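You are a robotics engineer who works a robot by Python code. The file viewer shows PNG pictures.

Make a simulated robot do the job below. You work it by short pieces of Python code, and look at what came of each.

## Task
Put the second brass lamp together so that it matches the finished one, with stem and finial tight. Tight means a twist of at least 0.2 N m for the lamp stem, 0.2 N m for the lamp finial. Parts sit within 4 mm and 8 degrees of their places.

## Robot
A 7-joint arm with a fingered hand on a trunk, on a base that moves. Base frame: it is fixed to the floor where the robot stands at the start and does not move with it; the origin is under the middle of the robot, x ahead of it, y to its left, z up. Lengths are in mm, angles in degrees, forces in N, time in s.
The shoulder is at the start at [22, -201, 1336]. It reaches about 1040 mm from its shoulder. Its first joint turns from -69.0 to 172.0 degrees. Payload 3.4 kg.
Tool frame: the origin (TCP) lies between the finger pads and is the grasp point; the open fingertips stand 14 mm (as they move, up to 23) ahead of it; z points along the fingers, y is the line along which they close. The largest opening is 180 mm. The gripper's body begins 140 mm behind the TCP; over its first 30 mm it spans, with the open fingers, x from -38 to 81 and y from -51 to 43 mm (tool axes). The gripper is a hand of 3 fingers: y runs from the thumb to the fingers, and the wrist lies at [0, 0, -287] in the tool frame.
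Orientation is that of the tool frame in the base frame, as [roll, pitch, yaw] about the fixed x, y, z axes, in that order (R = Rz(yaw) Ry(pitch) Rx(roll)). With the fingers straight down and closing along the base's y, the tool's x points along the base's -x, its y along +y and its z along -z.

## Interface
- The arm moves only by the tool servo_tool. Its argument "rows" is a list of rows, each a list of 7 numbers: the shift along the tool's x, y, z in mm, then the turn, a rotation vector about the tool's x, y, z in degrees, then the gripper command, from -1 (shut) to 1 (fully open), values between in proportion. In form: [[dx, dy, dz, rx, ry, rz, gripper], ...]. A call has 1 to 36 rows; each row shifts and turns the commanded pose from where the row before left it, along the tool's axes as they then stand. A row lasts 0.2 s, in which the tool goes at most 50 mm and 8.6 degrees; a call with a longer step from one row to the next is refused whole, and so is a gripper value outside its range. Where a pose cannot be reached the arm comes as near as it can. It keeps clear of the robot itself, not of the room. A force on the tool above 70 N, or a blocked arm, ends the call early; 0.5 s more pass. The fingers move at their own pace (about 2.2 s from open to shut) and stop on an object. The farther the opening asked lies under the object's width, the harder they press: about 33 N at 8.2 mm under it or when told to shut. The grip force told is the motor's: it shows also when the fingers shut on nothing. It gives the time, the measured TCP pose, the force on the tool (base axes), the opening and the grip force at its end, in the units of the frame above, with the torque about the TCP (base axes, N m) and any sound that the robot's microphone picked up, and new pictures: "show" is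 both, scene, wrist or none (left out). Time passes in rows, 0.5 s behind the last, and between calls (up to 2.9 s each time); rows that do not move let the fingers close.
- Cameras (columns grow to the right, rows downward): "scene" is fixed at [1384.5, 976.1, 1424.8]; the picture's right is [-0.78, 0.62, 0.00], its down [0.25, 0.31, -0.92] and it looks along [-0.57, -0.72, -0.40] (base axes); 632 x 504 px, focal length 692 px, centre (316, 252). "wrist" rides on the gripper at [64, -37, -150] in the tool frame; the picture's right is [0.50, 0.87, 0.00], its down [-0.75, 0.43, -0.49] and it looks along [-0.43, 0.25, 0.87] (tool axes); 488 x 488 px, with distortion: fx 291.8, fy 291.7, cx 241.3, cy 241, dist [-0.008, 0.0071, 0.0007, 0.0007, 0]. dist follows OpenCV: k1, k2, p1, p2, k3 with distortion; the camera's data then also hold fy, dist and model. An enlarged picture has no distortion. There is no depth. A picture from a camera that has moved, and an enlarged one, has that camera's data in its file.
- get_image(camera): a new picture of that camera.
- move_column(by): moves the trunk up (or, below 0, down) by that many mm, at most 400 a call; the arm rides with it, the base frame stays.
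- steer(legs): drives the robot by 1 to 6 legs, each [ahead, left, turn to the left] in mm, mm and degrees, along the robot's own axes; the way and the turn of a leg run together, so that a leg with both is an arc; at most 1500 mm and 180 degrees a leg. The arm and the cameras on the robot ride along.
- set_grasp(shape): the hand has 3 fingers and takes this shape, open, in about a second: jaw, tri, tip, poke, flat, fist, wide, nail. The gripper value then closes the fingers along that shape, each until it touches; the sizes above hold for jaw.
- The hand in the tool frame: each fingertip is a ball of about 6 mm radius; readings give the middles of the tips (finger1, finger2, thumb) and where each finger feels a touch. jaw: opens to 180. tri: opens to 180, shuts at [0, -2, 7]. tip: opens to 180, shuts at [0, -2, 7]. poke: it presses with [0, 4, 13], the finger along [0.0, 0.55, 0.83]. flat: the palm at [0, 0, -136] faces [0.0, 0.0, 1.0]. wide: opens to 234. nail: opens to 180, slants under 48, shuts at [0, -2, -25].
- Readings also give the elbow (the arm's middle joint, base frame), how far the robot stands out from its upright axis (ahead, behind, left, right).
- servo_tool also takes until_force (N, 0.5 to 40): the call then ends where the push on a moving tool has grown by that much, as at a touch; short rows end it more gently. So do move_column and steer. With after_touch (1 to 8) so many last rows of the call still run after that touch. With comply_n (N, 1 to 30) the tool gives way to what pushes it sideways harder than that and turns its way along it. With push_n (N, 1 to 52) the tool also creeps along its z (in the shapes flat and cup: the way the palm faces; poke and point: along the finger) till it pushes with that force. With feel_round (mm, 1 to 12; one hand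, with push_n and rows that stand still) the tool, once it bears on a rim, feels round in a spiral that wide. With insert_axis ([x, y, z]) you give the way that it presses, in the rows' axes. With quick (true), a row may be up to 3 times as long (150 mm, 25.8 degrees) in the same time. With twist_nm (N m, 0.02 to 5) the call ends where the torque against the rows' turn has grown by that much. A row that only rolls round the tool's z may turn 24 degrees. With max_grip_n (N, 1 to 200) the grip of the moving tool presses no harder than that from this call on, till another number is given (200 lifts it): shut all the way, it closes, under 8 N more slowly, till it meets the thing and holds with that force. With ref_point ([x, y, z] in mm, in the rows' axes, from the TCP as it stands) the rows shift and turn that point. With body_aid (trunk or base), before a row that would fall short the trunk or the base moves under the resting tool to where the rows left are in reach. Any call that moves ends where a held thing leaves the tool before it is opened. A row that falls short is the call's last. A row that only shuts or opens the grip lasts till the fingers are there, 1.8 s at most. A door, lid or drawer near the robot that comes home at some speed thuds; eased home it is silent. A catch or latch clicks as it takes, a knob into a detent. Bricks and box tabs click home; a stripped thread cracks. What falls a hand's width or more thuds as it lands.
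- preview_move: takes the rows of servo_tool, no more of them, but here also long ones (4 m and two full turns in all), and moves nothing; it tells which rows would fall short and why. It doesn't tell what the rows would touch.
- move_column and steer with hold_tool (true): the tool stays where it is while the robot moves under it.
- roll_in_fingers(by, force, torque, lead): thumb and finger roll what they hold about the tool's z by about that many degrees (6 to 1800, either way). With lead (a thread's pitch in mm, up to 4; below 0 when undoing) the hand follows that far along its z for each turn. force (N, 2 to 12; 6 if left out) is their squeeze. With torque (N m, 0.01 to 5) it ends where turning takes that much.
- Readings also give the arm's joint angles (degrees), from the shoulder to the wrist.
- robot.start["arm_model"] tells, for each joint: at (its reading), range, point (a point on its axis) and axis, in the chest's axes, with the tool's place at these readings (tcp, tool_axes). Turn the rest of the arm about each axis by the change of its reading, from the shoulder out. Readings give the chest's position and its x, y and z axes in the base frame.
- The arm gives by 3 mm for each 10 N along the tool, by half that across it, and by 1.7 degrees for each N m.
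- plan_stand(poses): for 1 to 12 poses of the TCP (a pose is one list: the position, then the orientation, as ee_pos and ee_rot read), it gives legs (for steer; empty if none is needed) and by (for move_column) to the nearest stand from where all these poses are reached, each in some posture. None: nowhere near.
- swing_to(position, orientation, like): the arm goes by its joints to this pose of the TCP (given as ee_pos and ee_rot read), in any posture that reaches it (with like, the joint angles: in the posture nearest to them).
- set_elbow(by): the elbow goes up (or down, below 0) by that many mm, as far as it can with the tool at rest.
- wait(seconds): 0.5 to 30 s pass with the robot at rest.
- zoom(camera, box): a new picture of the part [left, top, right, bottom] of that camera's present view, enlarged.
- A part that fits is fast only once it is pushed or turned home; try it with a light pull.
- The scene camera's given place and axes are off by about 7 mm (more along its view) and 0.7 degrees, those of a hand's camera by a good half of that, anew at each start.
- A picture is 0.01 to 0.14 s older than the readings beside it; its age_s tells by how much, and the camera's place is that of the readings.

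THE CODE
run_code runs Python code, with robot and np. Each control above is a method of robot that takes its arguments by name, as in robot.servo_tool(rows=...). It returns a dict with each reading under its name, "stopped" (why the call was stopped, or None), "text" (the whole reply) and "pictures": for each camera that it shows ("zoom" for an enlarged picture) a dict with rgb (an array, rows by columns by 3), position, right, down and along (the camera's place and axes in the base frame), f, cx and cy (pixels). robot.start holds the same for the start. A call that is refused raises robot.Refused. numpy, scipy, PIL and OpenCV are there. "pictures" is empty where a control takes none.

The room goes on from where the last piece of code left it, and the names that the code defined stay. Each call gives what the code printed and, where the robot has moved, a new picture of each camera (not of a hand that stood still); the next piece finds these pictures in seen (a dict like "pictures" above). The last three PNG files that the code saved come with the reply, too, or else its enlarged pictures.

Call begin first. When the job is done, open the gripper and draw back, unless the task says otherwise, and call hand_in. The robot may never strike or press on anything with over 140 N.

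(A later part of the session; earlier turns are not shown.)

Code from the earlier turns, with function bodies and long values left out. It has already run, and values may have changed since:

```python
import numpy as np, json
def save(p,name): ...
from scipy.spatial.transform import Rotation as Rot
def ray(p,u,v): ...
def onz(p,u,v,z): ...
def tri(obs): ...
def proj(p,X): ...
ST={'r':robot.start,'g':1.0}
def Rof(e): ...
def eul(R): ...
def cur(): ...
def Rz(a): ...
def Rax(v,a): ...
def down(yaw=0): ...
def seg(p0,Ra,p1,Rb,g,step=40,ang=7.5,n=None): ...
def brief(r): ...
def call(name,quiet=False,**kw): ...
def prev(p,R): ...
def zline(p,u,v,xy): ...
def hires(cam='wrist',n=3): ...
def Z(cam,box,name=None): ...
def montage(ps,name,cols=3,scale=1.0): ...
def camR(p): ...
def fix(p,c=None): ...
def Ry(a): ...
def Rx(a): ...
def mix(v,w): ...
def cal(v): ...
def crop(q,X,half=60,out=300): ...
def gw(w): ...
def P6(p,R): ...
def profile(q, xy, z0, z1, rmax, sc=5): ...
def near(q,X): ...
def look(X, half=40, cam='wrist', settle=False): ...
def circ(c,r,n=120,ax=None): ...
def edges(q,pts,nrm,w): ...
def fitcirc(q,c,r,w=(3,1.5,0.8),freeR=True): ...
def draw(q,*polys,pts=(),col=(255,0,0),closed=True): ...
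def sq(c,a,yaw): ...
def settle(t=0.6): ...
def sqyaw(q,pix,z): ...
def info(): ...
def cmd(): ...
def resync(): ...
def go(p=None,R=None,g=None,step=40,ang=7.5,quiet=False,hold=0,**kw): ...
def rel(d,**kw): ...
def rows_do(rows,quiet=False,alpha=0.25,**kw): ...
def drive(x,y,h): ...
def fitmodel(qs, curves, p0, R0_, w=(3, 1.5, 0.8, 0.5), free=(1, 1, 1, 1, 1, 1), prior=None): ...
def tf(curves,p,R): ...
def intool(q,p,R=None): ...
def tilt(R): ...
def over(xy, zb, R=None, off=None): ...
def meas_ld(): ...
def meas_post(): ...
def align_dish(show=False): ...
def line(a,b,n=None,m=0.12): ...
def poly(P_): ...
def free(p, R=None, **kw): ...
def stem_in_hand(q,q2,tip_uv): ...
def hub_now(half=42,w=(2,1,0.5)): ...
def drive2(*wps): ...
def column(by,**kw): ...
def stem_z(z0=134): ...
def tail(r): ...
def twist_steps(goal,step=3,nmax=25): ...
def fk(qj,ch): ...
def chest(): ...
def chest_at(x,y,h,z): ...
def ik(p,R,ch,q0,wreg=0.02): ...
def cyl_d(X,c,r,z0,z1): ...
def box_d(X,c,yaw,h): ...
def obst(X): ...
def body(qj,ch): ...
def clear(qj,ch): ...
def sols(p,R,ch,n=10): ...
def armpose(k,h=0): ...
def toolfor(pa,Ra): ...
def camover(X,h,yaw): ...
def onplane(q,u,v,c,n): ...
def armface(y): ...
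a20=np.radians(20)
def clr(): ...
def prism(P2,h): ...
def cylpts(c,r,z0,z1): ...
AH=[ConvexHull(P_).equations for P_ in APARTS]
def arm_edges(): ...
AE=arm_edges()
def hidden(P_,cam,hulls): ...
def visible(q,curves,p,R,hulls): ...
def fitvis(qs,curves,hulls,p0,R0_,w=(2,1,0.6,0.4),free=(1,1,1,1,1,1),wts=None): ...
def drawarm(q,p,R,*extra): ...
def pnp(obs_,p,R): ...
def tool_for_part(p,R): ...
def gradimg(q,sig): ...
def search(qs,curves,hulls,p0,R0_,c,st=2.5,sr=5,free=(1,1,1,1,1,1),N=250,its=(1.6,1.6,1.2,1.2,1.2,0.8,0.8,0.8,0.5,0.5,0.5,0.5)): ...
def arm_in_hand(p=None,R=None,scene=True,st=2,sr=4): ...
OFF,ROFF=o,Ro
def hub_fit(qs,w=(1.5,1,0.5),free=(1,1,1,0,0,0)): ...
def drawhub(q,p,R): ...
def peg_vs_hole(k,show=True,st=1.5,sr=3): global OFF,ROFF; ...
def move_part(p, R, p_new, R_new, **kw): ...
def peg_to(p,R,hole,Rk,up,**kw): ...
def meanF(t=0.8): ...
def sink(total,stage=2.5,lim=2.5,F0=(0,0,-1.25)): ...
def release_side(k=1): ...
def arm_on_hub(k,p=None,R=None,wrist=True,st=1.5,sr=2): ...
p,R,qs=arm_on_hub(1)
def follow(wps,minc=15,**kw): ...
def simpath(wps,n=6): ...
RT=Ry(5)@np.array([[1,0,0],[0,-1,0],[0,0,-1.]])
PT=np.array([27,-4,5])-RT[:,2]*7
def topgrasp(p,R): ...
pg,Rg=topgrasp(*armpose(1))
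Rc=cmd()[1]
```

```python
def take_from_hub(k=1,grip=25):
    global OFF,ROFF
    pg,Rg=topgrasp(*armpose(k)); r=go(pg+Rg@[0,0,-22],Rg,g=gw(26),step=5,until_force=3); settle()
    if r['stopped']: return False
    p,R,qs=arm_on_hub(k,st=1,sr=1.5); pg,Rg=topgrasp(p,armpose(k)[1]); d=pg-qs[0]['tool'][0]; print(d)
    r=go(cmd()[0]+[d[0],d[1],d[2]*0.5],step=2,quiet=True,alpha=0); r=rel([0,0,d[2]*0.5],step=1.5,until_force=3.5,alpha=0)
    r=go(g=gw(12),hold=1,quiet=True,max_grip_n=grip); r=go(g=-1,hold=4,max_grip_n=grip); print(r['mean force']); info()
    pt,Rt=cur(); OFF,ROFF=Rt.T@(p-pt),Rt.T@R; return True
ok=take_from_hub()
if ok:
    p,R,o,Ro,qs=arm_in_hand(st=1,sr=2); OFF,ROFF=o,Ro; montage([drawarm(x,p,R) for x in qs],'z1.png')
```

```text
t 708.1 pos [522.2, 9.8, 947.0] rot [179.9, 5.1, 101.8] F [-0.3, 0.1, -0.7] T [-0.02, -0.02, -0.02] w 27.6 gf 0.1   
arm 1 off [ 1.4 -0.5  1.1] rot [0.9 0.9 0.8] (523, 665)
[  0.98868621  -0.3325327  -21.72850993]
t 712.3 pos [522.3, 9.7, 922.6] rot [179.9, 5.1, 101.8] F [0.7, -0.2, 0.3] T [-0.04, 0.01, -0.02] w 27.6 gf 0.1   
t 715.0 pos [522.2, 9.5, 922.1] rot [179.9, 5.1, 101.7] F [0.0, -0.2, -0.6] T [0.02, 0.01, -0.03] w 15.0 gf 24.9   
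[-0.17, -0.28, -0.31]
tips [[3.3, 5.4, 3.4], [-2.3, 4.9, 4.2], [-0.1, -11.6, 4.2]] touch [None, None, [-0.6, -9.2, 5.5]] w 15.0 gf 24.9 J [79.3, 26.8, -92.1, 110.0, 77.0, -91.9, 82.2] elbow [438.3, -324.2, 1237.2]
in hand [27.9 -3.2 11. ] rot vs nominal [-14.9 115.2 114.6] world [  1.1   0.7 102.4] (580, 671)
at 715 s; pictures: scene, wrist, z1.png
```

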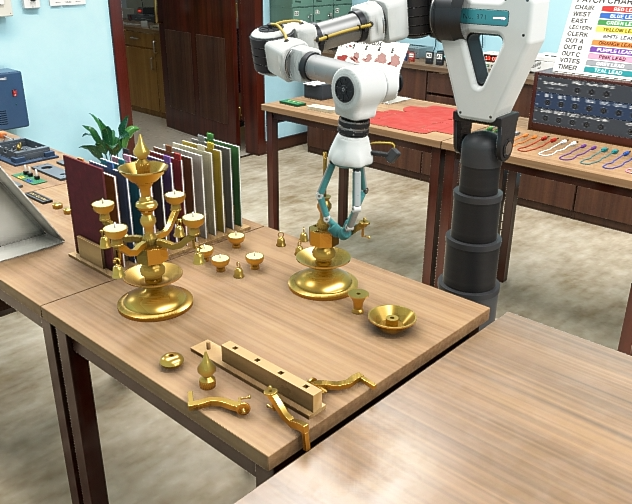

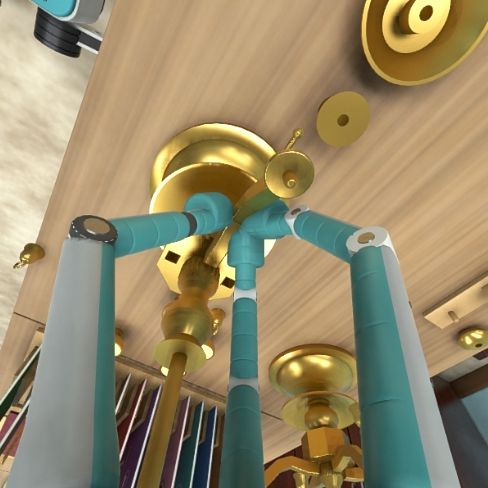

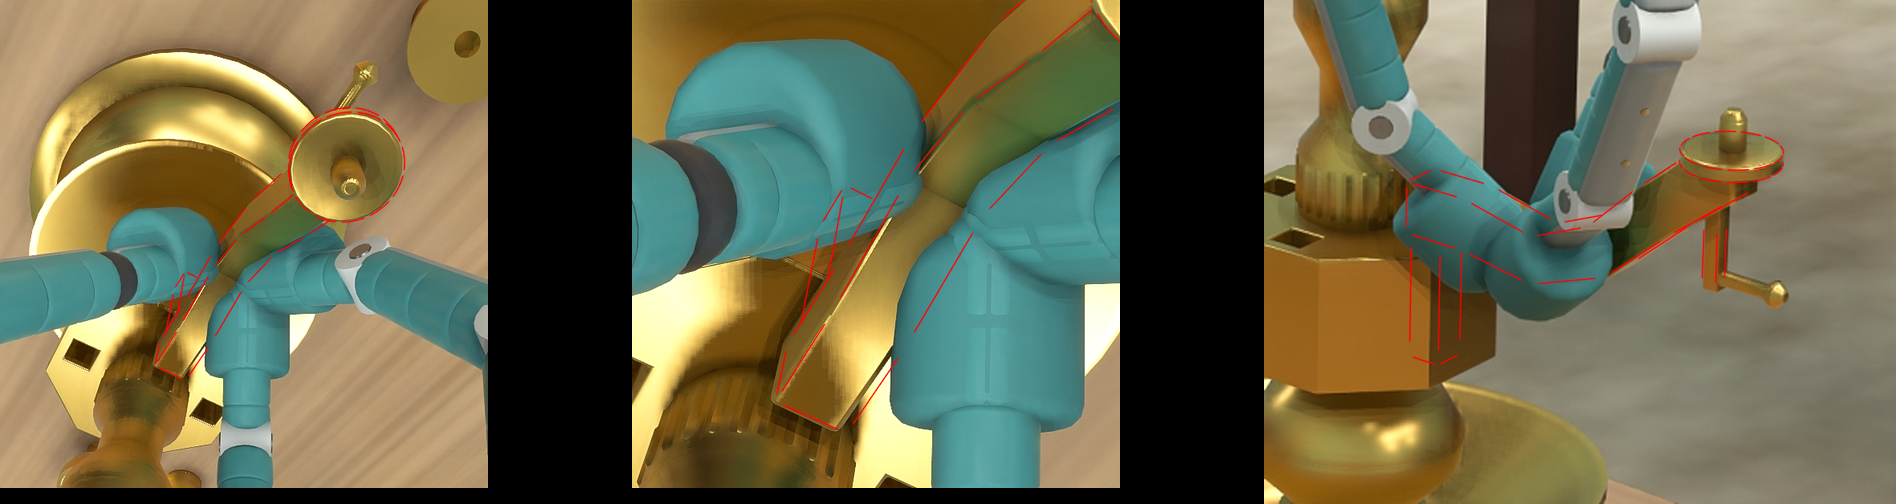

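```python
go(g=gw(22),hold=2,quiet=True); Rk=armpose(1)[1]
r=go(cmd()[0]+Rk@[1.5,0,-3],step=1,until_force=3.5,alpha=0)
r=go(g=gw(12),hold=1,quiet=True,max_grip_n=25); r=go(g=-1,hold=4,max_grip_n=25); print(r['mean force']); info()
OFF=OFF+ROFF@np.array([-1.5,0,3])
def raise_(total,stage=4,lim=3,F0=(0,0,-1.25)):
    done=0
    while done<total-0.01:
        s_=min(stage,total-done); r=rel([0,0,s_],step=1.4,alpha=0,quiet=True,hold=3); done+=s_
        F=np.array(r['mean force'])-F0; print(round(done,1),'F',F.round(1),'z',r['ee_pos'][2],end='; ')
        if np.linalg.norm(F)>lim: return False
    print(); return True
ok=raise_(38); settle()
p,R,hole,Rk=peg_vs_hole(1,st=1.2,sr=2.5)
```

```text
t 717.8 pos [521.9, 12.1, 920.9] rot [179.9, 5.1, 101.8] F [1.2, 1.2, -0.1] T [0.0, 0.0, 0.02] w 21.6 gf 0.1   
t 720.0 pos [522.1, 11.6, 920.5] rot [179.9, 5.1, 101.7] F [-0.2, -0.9, 0.4] T [0.0, 0.02, -0.04] w 14.4 gf 24.5   
[0.07, -0.33, -0.21]
tips [[3.1, 2.7, 5.3], [-0.7, 4.4, 3.2], [0.5, -13.0, 5.5]] touch [[1.5, 2.1, 6.1], None, [-0.2, -9.8, 5.7]] w 14.4 gf 24.5 J [79.1, 26.5, -92.2, 109.7, 76.8, -91.8, 82.2] elbow [438.6, -317.7, 1233.3]
4 F [-0.8 -1.9 -1.5] z 924.4; 8 F [ 0.4 -2.1 -5.4] z 926.7; in hand [28.6 -5.8  9. ] rot vs nominal [ -9.1 116.9 117.9] world [  0.6  -0.2 107.4] (561, 645)
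hub [-0.02  0.53 -0.11] (415, 428) tip-hole (radial,tang,up) [  0.09  -0.53 -24.03] rot err [ 0.6 -0.2  5.6]
at 724 s; pictures: scene, wrist, z1.png
```

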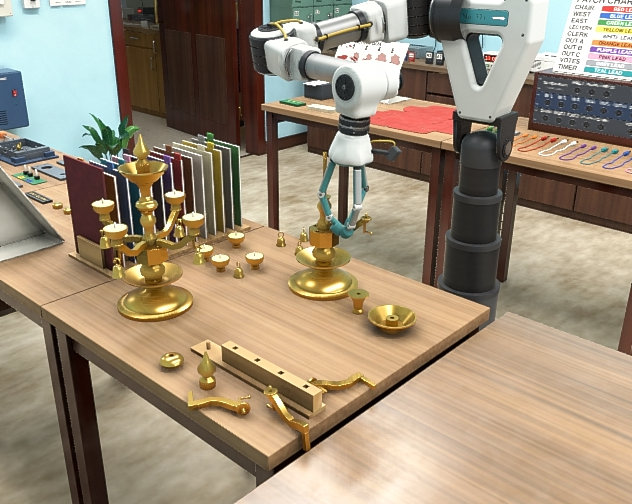

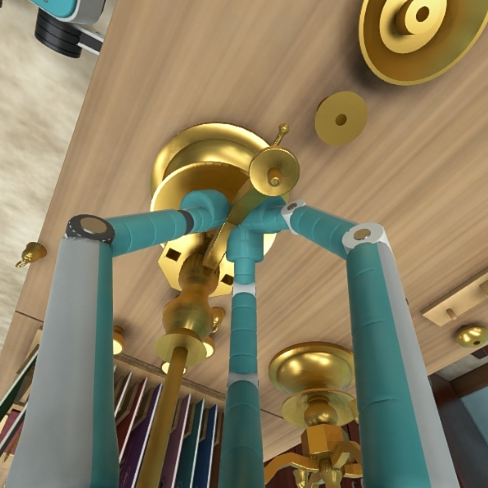

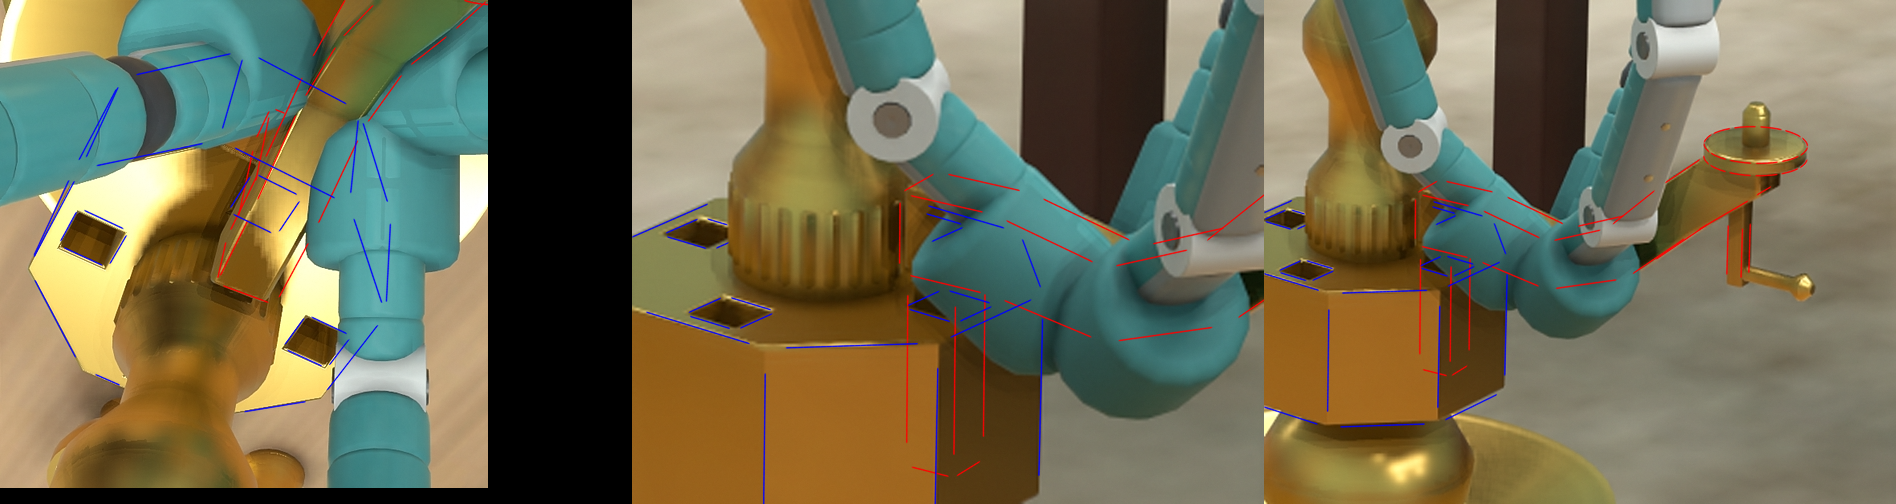

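```python
h=(p-hole)[2]
r=move_part(p,R,hole+[0,0,h-0.5],Rk@Rz(0.5),step=1,ang=1.5,alpha=0,hold=3); print(r['mean force'])
p,R,hole,Rk=peg_vs_hole(1,show=False,st=1,sr=2.5)
ok=raise_(12,stage=3); settle()
p,R,hole,Rk=peg_vs_hole(1,st=1,sr=2)
```

```text
t 725.7 pos [523.0, 9.8, 928.8] rot [179.3, 5.2, 96.7] F [-0.5, -4.4, -2.9] T [-0.06, 0.02, -0.03] w 12.9 gf 25.3   
[-0.54, -4.53, -2.62]
in hand [28.2 -5.3  9.2] rot vs nominal [ -8.3 114.8 123.5] world [ -3.7   0.8 104.9] (591, 679)
hub [0.12 0.2  0.2 ] (385, 411) tip-hole (radial,tang,up) [ -0.49  -3.79 -22.58] rot err [-3.7  0.7  3.1]
3 F [-1.7 -3.3 -1.8] z 930.4; in hand [27.9 -6.1  8.7] rot vs nominal [ -7.1 115.4 123.5] world [ -3.2   0.5 105.8] (599, 683)
hub [0.28 0.94 0.17] (405, 414) tip-hole (radial,tang,up) [ -0.46  -3.39 -19.97] rot err [-3.3  0.4  4. ]
at 728 s; pictures: scene, wrist, z1.png
```

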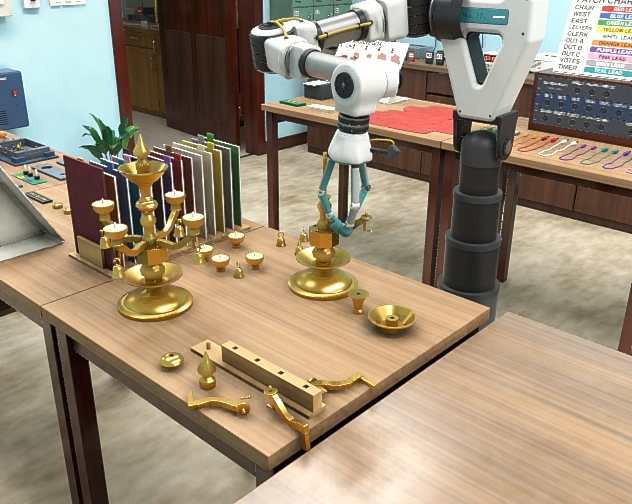

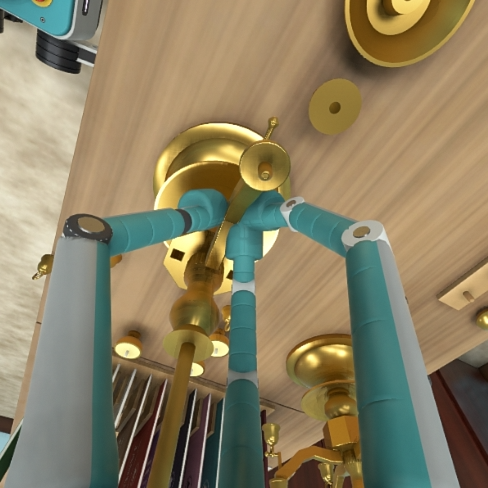

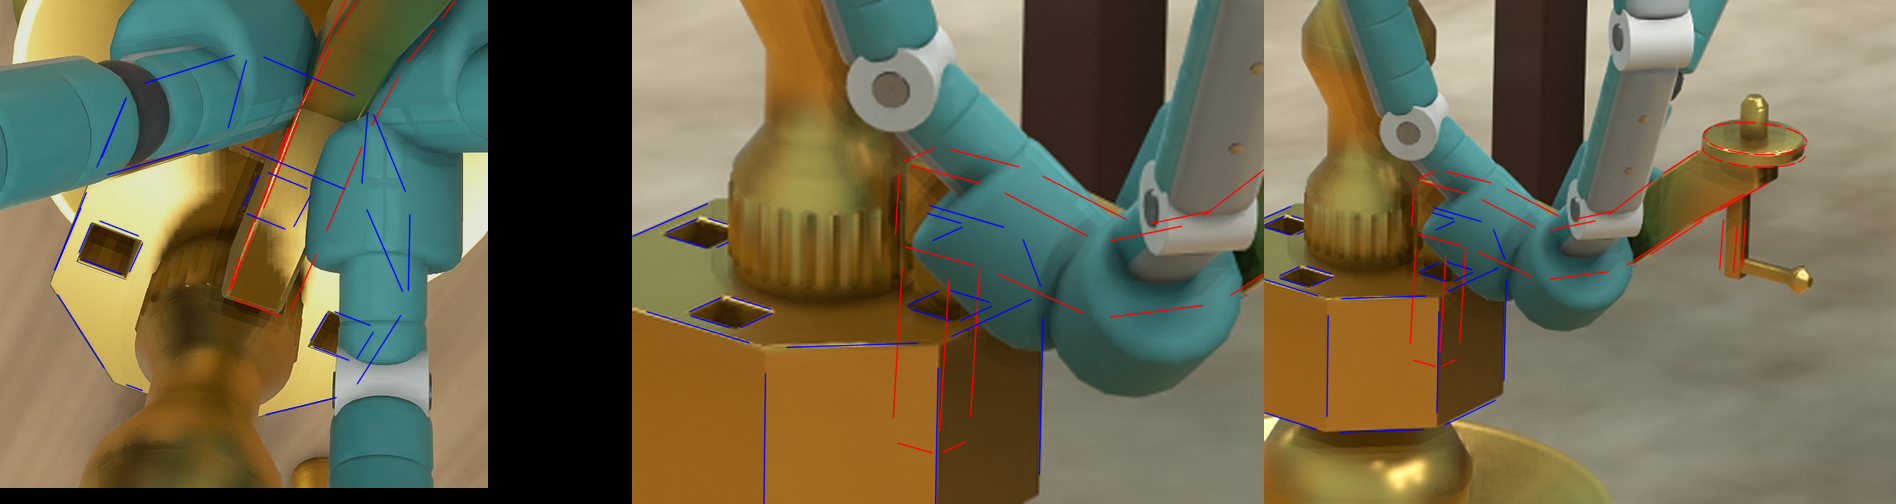

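```python
def comply_z(total,stage=2,lim=6,F0=(0,0,-1.25),gain=0.2):
    done=0; F=meanF(0.6)-F0; sg=np.sign(total)
    while done<abs(total)-0.01:
        s_=min(stage,abs(total)-done); d=np.clip(np.where(np.abs(F[:2])>0.6,F[:2],0)*gain,-0.8,0.8)
        r=rel([d[0],d[1],sg*s_],step=1.1,alpha=0,quiet=True,hold=3); done+=s_
        F=np.array(r['mean force'])-F0; print(round(done,1),F.round(1),r['ee_pos'][2],end='; ')
        if abs(F[2])>lim: print('LIMIT'); return False
    print(); return True
ok=comply_z(28); settle(); info()
p,R,hole,Rk=peg_vs_hole(1,st=2,sr=4)
```

```text
2 [ 0.4 -2.5 -5.3] 931.6; 4 [-0.7 -2.3 -5.4] 931.8; 6 [-0.6 -1.5 -5.7] 934.5; 8 [-0.3  0.2 -7.5] 937.5; LIMIT
tips [[6.3, -0.1, 5.2], [3.4, 1.1, 4.6], [-0.6, -14.8, 6.4]] touch [[4.7, -1.7, 5.8], None, [-0.1, -12.6, 5.4]] w 13.0 gf 25.0 J [80.1, 27.0, -91.3, 110.4, 78.0, -92.8, 87.4] elbow [436.6, -325.0, 1246.0]
in hand [27.7 -6.4 10.3] rot vs nominal [ -3.9 119.5 119. ] world [  1.   -0.9 106.7] (573, 684)
hub [0.65 1.44 0.54] (385, 408) tip-hole (radial,tang,up) [ -0.28  -0.58 -15.66] rot err [ 1.  -0.9  4.9]
at 736 s; pictures: scene, wrist, z1.png
```

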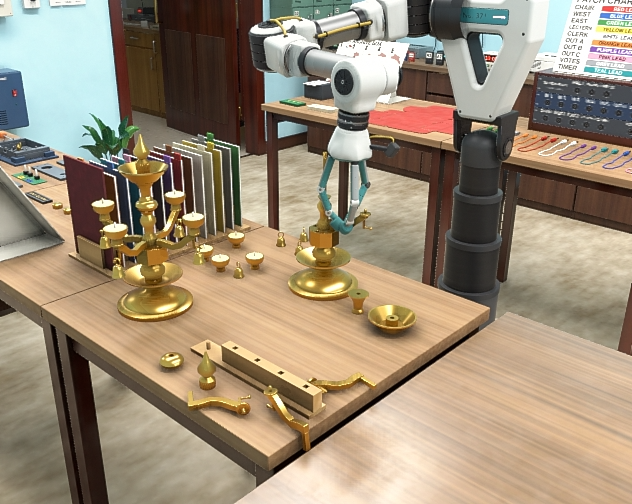

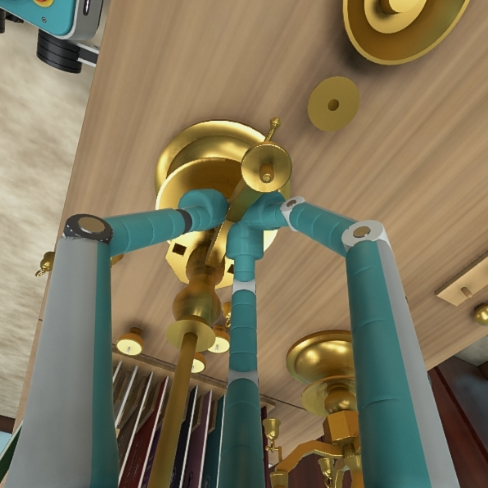

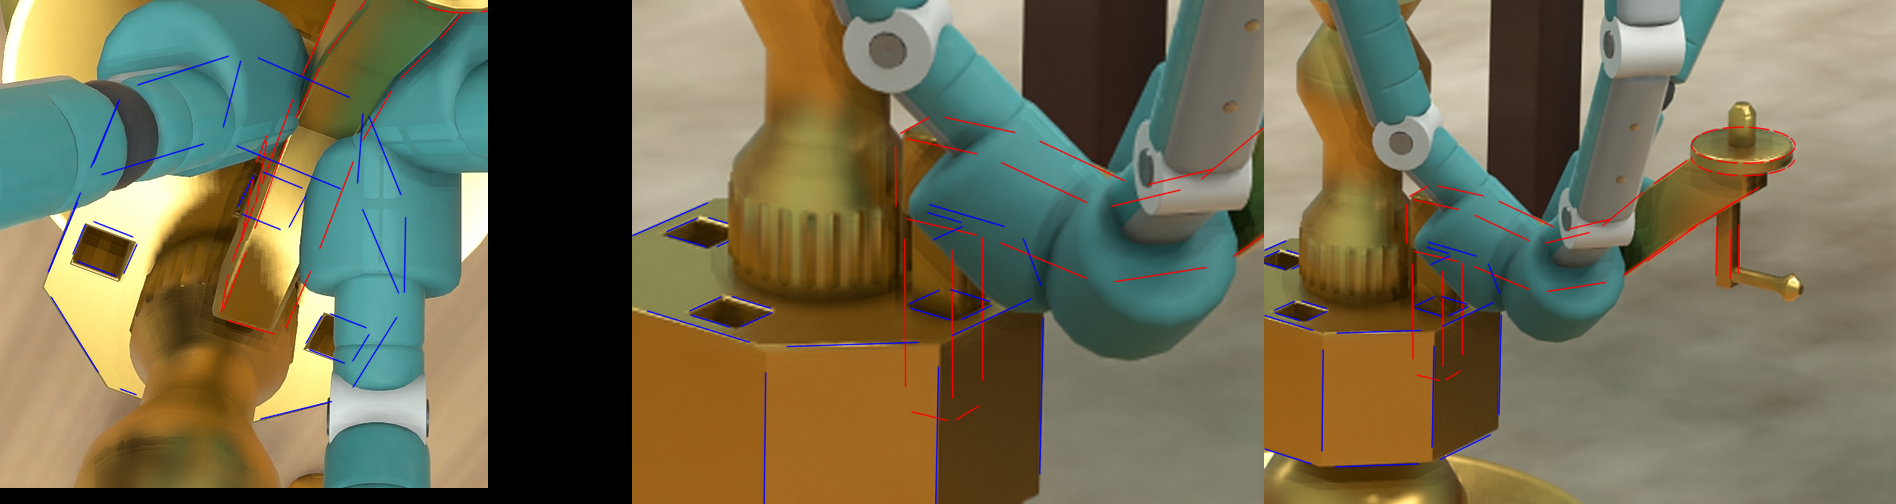

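```python
ok=comply_z(-14,stage=3,lim=5)
r=go(g=gw(26),hold=3); pg,Rg=topgrasp(*armpose(1)); go(cmd()[0]+[0,0,4],quiet=True); go(pg+Rg@[0,0,-22],Rg,step=3,ang=2,until_force=3); settle()
p,R,qs=arm_on_hub(1,st=2,sr=2); montage([drawarm(x,p,R) for x in qs],'z1.png',cols=2,scale=0.7)
```

```text
3 [-1.2 -1.1 -3.4] 934.8; 6 [-0.7  1.2  2.8] 933.3; 9 [-1.   1.3  7.2] 933.6; LIMIT
t 744.2 pos [523.7, 8.5, 934.0] rot [179.6, 4.8, 96.3] F [-0.4, -0.1, 0.2] T [-0.02, 0.02, -0.02] w 26.0 gf 0.0   
t 745.9 pos [522.1, 11.0, 944.7] rot [-179.9, 5.0, 101.7] F [0.6, -0.2, -0.1] T [-0.02, 0.0, 0.0] w 26.0 gf 0.0   
arm 1 off [ 4.2 -2.3  2.2] rot [-1.4 -3.9  1.8] (348, 442)
at 747 s; pictures: scene, wrist, z1.png
```

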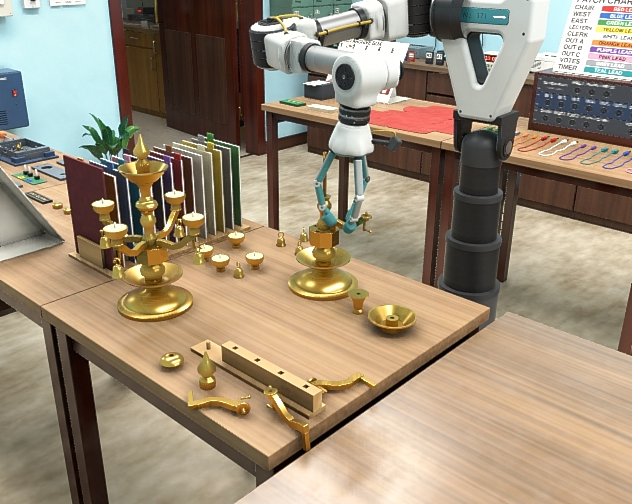

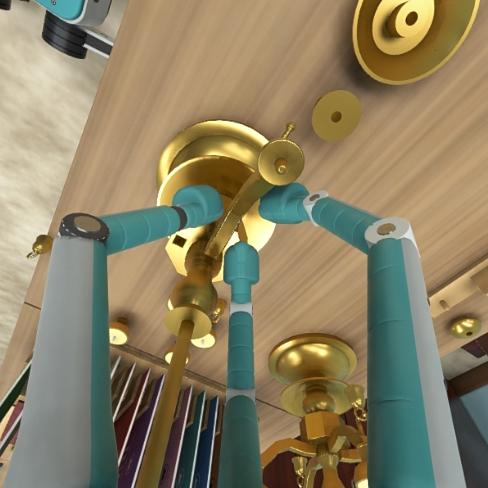

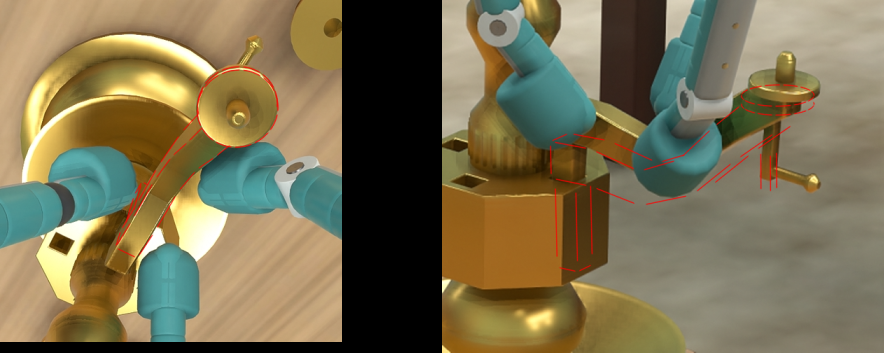

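```python
p,R,qs=arm_on_hub(1,*armpose(1,13),st=2,sr=2.5); montage([drawarm(x,p,R) for x in qs],'z1.png',cols=2,scale=0.7)
PT=np.array([28,-3.7,3.5])-RT[:,2]*7
Rk=armpose(1)[1]; pg,_=topgrasp(p,R); Rg=Rk@RT; d=pg-qs[0]['tool'][0]; print(d)
if abs(d[2]+10)<6:
    r=go(cmd()[0]+d,step=1.5,until_force=3.5,alpha=0)
    for w in [18,14,11,8]:
        r=go(g=gw(w),hold=5,quiet=True,max_grip_n=200); print(w,r['width'],r['grasp_force'],r['fingertips'],r.get('touch'),r['mean force'],r['ft_torque'])
```

```text
arm 1 off [ 2.1  0.1 14.5] rot [-1.4  1.7  0.9] (486, 583)
[-1.53625205  0.37866049 -9.47080064]
t 748.4 pos [521.0, 9.6, 935.9] rot [-179.8, 5.0, 101.7] F [1.5, -0.8, -0.4] T [0.05, 0.0, 0.01] w 26.0 gf 0.1   
18 17.8 2.3 [[9.1, 6.2, 6.7], [-8.7, 6.4, 5.4], [0.1, -14.6, 6.5]] [[9.5, 1.6, 5.8], [-9.5, 1.3, 6.1], [0.6, -8.8, 6.2]] [0.43, 0.08, 0.43] [0.0, -0.01, 0.0]
14 13.8 2.9 [[9.1, 6.2, 6.7], [-8.4, 5.9, 6.8], [-0.4, -13.0, 8.0]] [[9.2, 0.7, 7.1], [-8.5, 0.3, 6.5], [0.0, -8.9, 7.2]] [0.38, 0.35, 0.55] [-0.03, 0.0, 0.0]
11 14.9 15.0 [[4.8, 4.3, 5.2], [-4.2, 5.9, 4.5], [-0.4, -13.8, 6.1]] [[3.6, 2.1, 5.9], [-3.0, 2.0, 6.1], [-0.6, -9.1, 5.0]] [0.35, 0.17, 0.23] [0.0, -0.02, 0.01]
8 15.5 29.7 [[2.8, 4.4, 4.0], [-1.5, 4.3, 4.5], [0.1, -12.3, 4.2]] [[1.8, 2.3, 6.6], [-1.4, 1.8, 7.0], [0.1, -10.5, 5.0]] [1.8, -0.39, -0.15] [0.05, -0.04, 0.05]
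at 756 s; pictures: scene, wrist, z1.png
```

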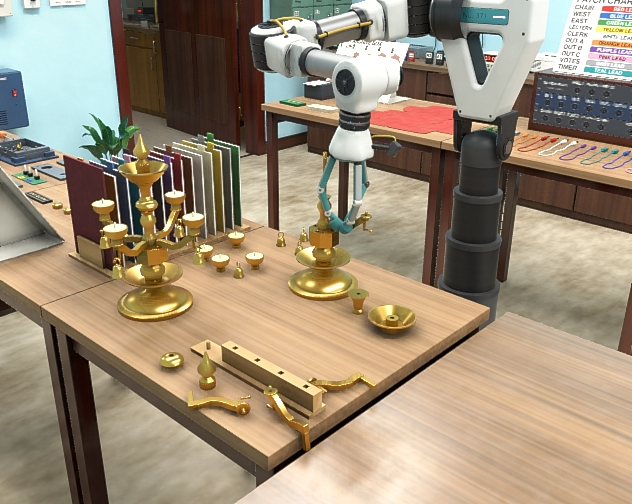

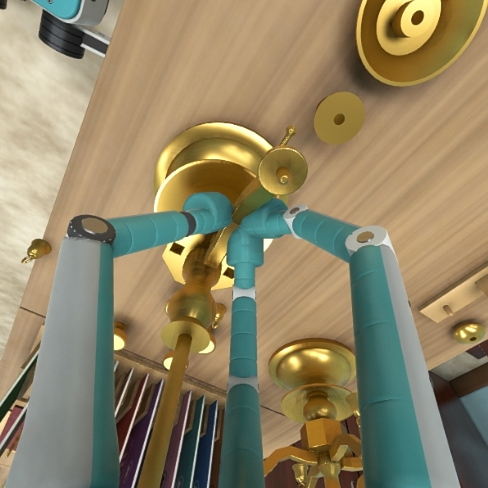

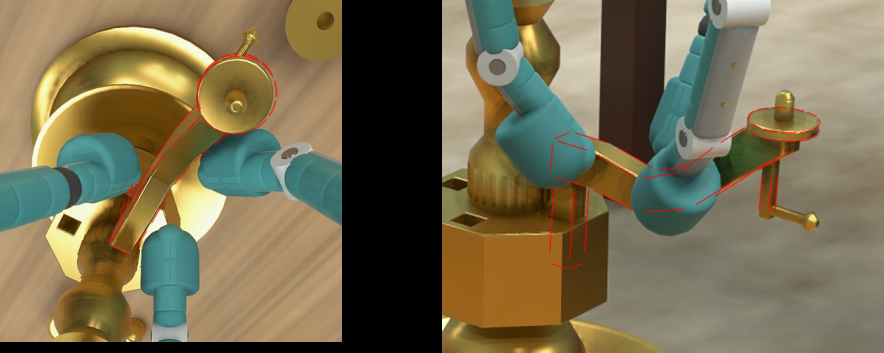

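```python
go(g=gw(25),hold=3,quiet=True)
r=go(g=-1,hold=6,max_grip_n=9); print(r['mean force']); info()
pt,Rt=cur(); OFF,ROFF=Rt.T@(p-pt),Rt.T@R
ok=comply_z(24,stage=3,lim=3.5); settle(); info()
p,R,hole,Rk=peg_vs_hole(1,st=1.5,sr=3)
```

```text
t 759.3 pos [520.3, 10.1, 936.3] rot [-179.9, 5.0, 101.7] F [3.0, 0.5, 0.4] T [0.01, -0.01, 0.02] w 12.4 gf 8.8   
[1.65, 0.15, 0.01]
tips [[5.8, 4.5, 4.7], [-1.1, 4.2, 6.6], [0.4, -13.8, 5.9]] touch [[2.9, 1.8, 5.3], [-0.2, 2.1, 5.6], [0.0, -9.8, 6.0]] w 12.4 gf 8.8 J [80.0, 26.8, -91.2, 110.5, 78.2, -92.9, 82.5] elbow [436.8, -323.7, 1243.7]
3 [ 3.4 -1.5 -2.5] 937.5; 6 [ 2.9 -1.  -4.5] 939.2; LIMIT
tips [[3.9, 3.0, 4.0], [-1.5, 2.4, 5.8], [0.4, -14.5, 5.9]] touch [[2.0, 2.2, 6.2], [-1.0, 2.1, 7.0], [0.3, -10.9, 5.5]] w 11.4 gf 8.8 J [80.3, 26.9, -91.0, 110.6, 78.6, -93.2, 82.4] elbow [437.7, -321.3, 1246.1]
in hand [28.7 -4.6 12.1] rot vs nominal [-12.6 108.6 122. ] world [ -5.3  -1.1 104.3] (584, 685)
hub [-0.33  0.55 -0.11] (373, 404) tip-hole (radial,tang,up) [  0.33  -3.83 -15.39] rot err [-5.3 -1.2  2.4]
at 763 s; pictures: scene, wrist, z1.png
```

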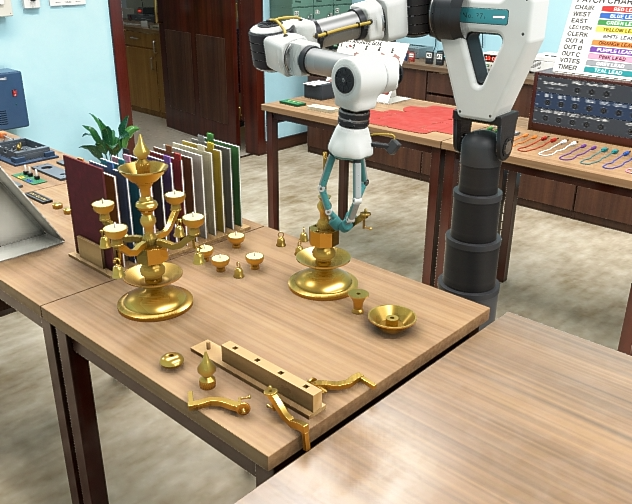

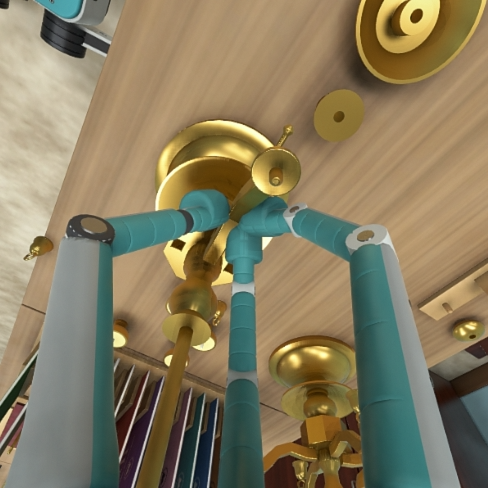

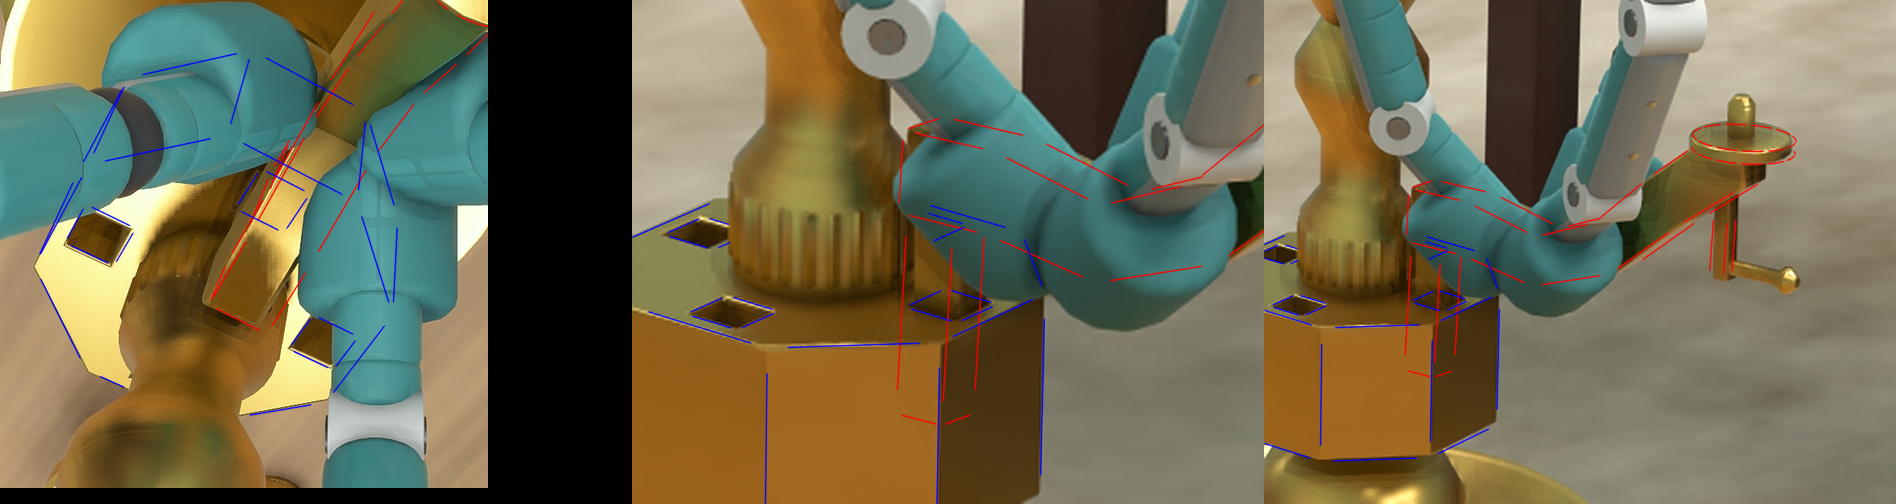

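```python
go(g=gw(26),hold=3,quiet=True,max_grip_n=200); rel([0,0,8],quiet=True); settle()
p,R,qs=arm_on_hub(1,*armpose(1,15),st=1.5,sr=2)
PT=np.array([28,-4.5,3.5])-RT[:,2]*7
pg,_=topgrasp(p,R); d=pg-qs[0]['tool'][0]; print(d)
r=go(cmd()[0]+d,step=1.5,until_force=3.5,alpha=0)
for w in [18,13]:
    r=go(g=gw(w),hold=5,quiet=True); print(w,r['width'],r['grasp_force'],r['fingertips'],r.get('touch'),r['mean force'],r['ft_torque'])
settle(2); print(meanF(1.0)); info()
save(drawarm(qs[1],p,R),'z1.png')
```

```text
arm 1 off [ 1.1  1.4 13.9] rot [-1.6  1.8  1. ] (505, 609)
[ -0.37023235   0.36039199 -15.43694575]
t 770.1 pos [521.4, 10.1, 934.4] rot [-179.8, 5.0, 101.7] F [-0.4, 0.1, 0.6] T [0.01, 0.01, 0.06] w 26.0 gf 0.1   
18 18.3 0.1 [[13.9, 7.5, 7.5], [-14.2, 7.2, 6.9], [0.0, -15.1, 7.4]] None [-0.07, 0.05, -0.22] [-0.01, 0.0, -0.04]
13 14.7 7.8 [[9.0, 6.5, 5.4], [-8.4, 5.7, 7.1], [-0.1, -12.2, 7.4]] [[8.9, 1.2, 5.8], [-9.2, 1.2, 5.8], [1.0, -8.9, 6.8]] [-0.26, -0.27, 0.19] [-0.03, 0.03, 0.0]
[-0.09  0.17  0.  ]
tips [[8.4, 4.5, 6.7], [-8.5, 6.4, 6.7], [0.4, -12.8, 7.3]] touch [[8.9, 1.6, 6.6], [-9.2, 0.9, 6.0], [-0.1, -8.5, 6.8]] w 14.1 gf 4.4 J [80.1, 26.8, -90.4, 110.6, 78.6, -93.7, 82.5] elbow [441.0, -323.3, 1237.6]
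at 777 s; pictures: scene, wrist, z1.png
```

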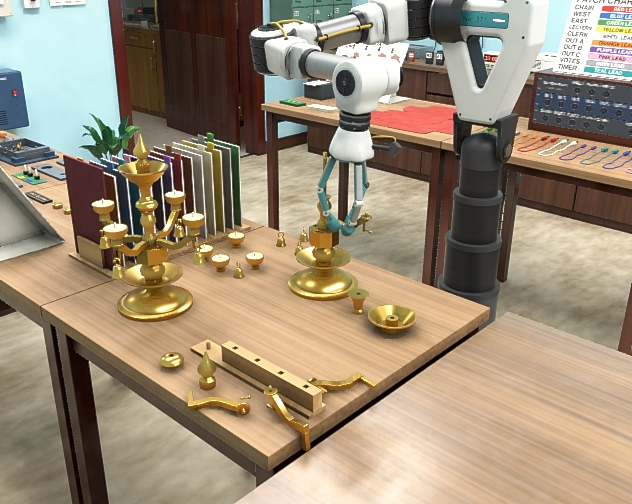

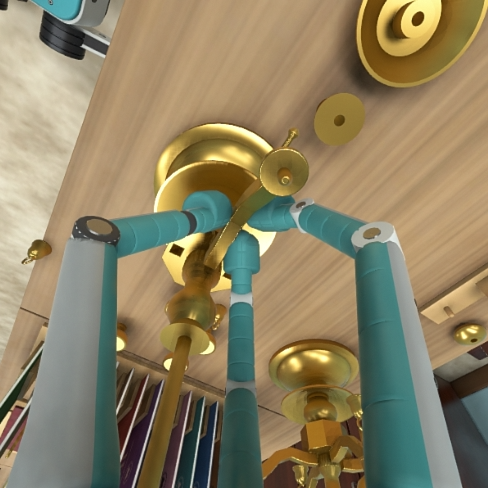

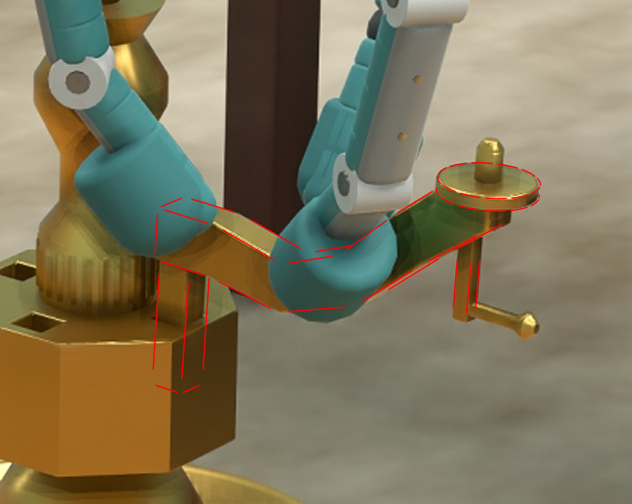

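```python
r=go(g=gw(11.8),hold=6,quiet=True); settle(2); print(meanF(1.0)); info()
pt,Rt=cur(); OFF,ROFF=Rt.T@(p-pt),Rt.T@R
# level the droop about the middle of the peg's engaged part
piv=p+R@[0,0,-22]; D=Rk@Ry(-1.5)@Rk.T; pc,Rc=cmd(); go(piv+D@(pc-piv),D@Rc,step=1,ang=0.7,alpha=0,quiet=True,hold=2)
ok=comply_z(24,stage=3,lim=3.0); settle(); info()
p,R,hole,Rk=peg_vs_hole(1,st=1.5,sr=3)
```

```text
[0.53 0.01 0.01]
tips [[6.8, 5.0, 5.3], [-7.3, 5.1, 6.5], [0.3, -13.7, 7.3]] touch [[6.6, 0.5, 5.8], [-6.3, 1.2, 5.6], [0.6, -10.1, 6.4]] w 13.6 gf 9.0 J [80.1, 26.7, -90.4, 110.6, 78.6, -93.7, 82.5] elbow [441.0, -323.3, 1237.6]
3 [ 0.4  0.1 -0.7] 937.5; 6 [-0.2 -0.1 -0. ] 940.5; 9 [-0.7  0.3 -0.4] 943.1; 12 [-0.5  0.4  0.1] 945.8; 15 [-0.2  0.4 -0.4] 950.0; 18 [0.2 0.2 0.3] 953.3; 21 [-0.4  0.2  0.4] 956.5; 24 [-0.2  0.5  0.2] 959.4; 
tips [[5.4, 6.0, 5.4], [-4.5, 6.5, 4.5], [0.4, -12.1, 6.8]] touch [[4.0, 2.9, 5.7], [-4.5, 3.0, 4.0], [0.4, -8.8, 6.5]] w 12.6 gf 5.5 J [81.4, 28.2, -88.1, 112.2, 80.8, -94.4, 82.2] elbow [438.0, -333.8, 1247.2]
in hand [27.8 -3.3 12.6] rot vs nominal [-28.6 117.6 121.4] world [ -3.1  10.4 101.8] (719, 824)
hub [0.05 0.64 0.07] (391, 399) tip-hole (radial,tang,up) [-5.85 -1.9  11.14] rot err [-3.  10.4  0.2]
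at 798 s; pictures: scene, wrist, z1.png
```

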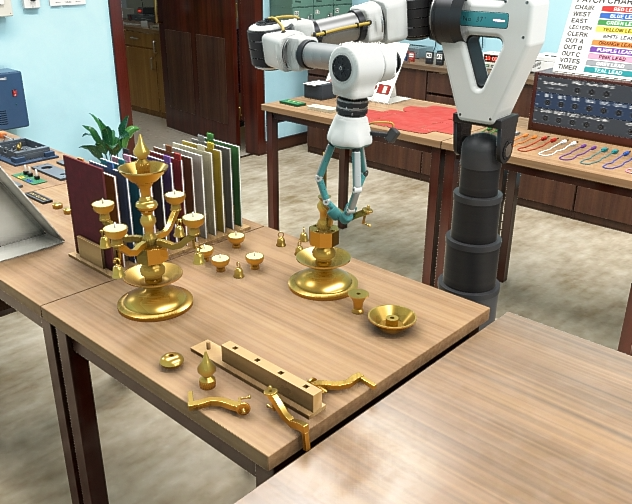

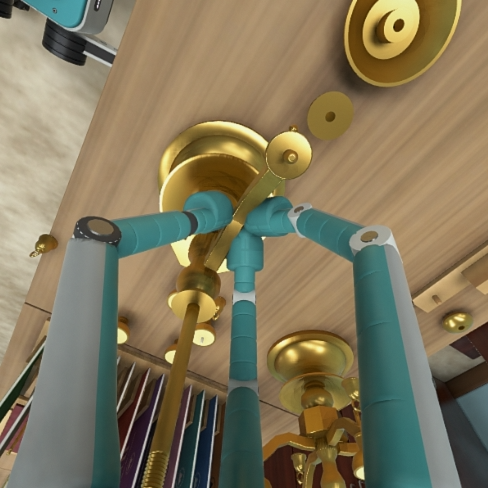

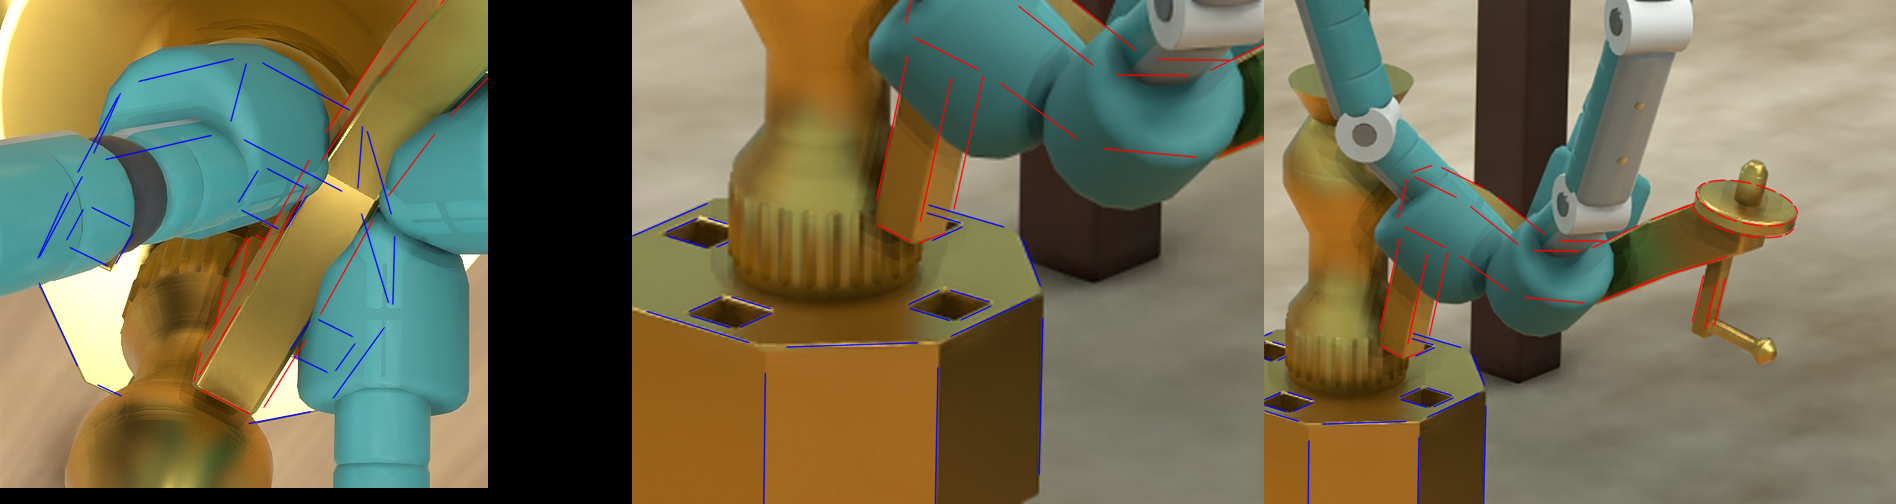

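```python
go(g=gw(8.5),hold=2,quiet=True,max_grip_n=16)
r=move_part(p,R,hole+Rk@Ry(1.5)@[0,0,30]+[0,0,6],Rk@Ry(1.5),step=1.5,ang=2.5,alpha=0,hold=1); info()
p,R,hole,Rk=peg_vs_hole(1,st=1.5,sr=3); print('tool tilt',(Rk.T@cmd()[1])[:,2])
```

```text
t 799.7 pos [522.5, 9.6, 958.7] rot [-177.1, -5.5, 101.7] F [0.4, 0.3, -1.7] T [0.01, 0.01, 0.02] w 12.4 gf 15.2   
tips [[3.6, 6.4, 5.6], [-3.5, 6.1, 4.5], [-0.5, -11.3, 7.0]] touch [[2.2, 4.4, 5.6], [-2.7, 4.3, 6.2], [0.3, -8.0, 6.0]] w 12.4 gf 15.2 J [78.8, 33.0, -83.9, 112.0, 84.4, -88.8, 76.6] elbow [430.0, -361.6, 1235.6]
in hand [27.2 -3.3 11.9] rot vs nominal [-30.4 118.7 121.6] world [ -0.    3.2 102.2] (698, 806)
hub [-0.08  0.53  0.12] (411, 424) tip-hole (radial,tang,up) [-1.09 -0.45  6.66] rot err [-0.   3.2  0.4]
tool tilt [ 0.09489582  0.05382447 -0.99403104]
at 800 s; pictures: scene, wrist, z1.png
```

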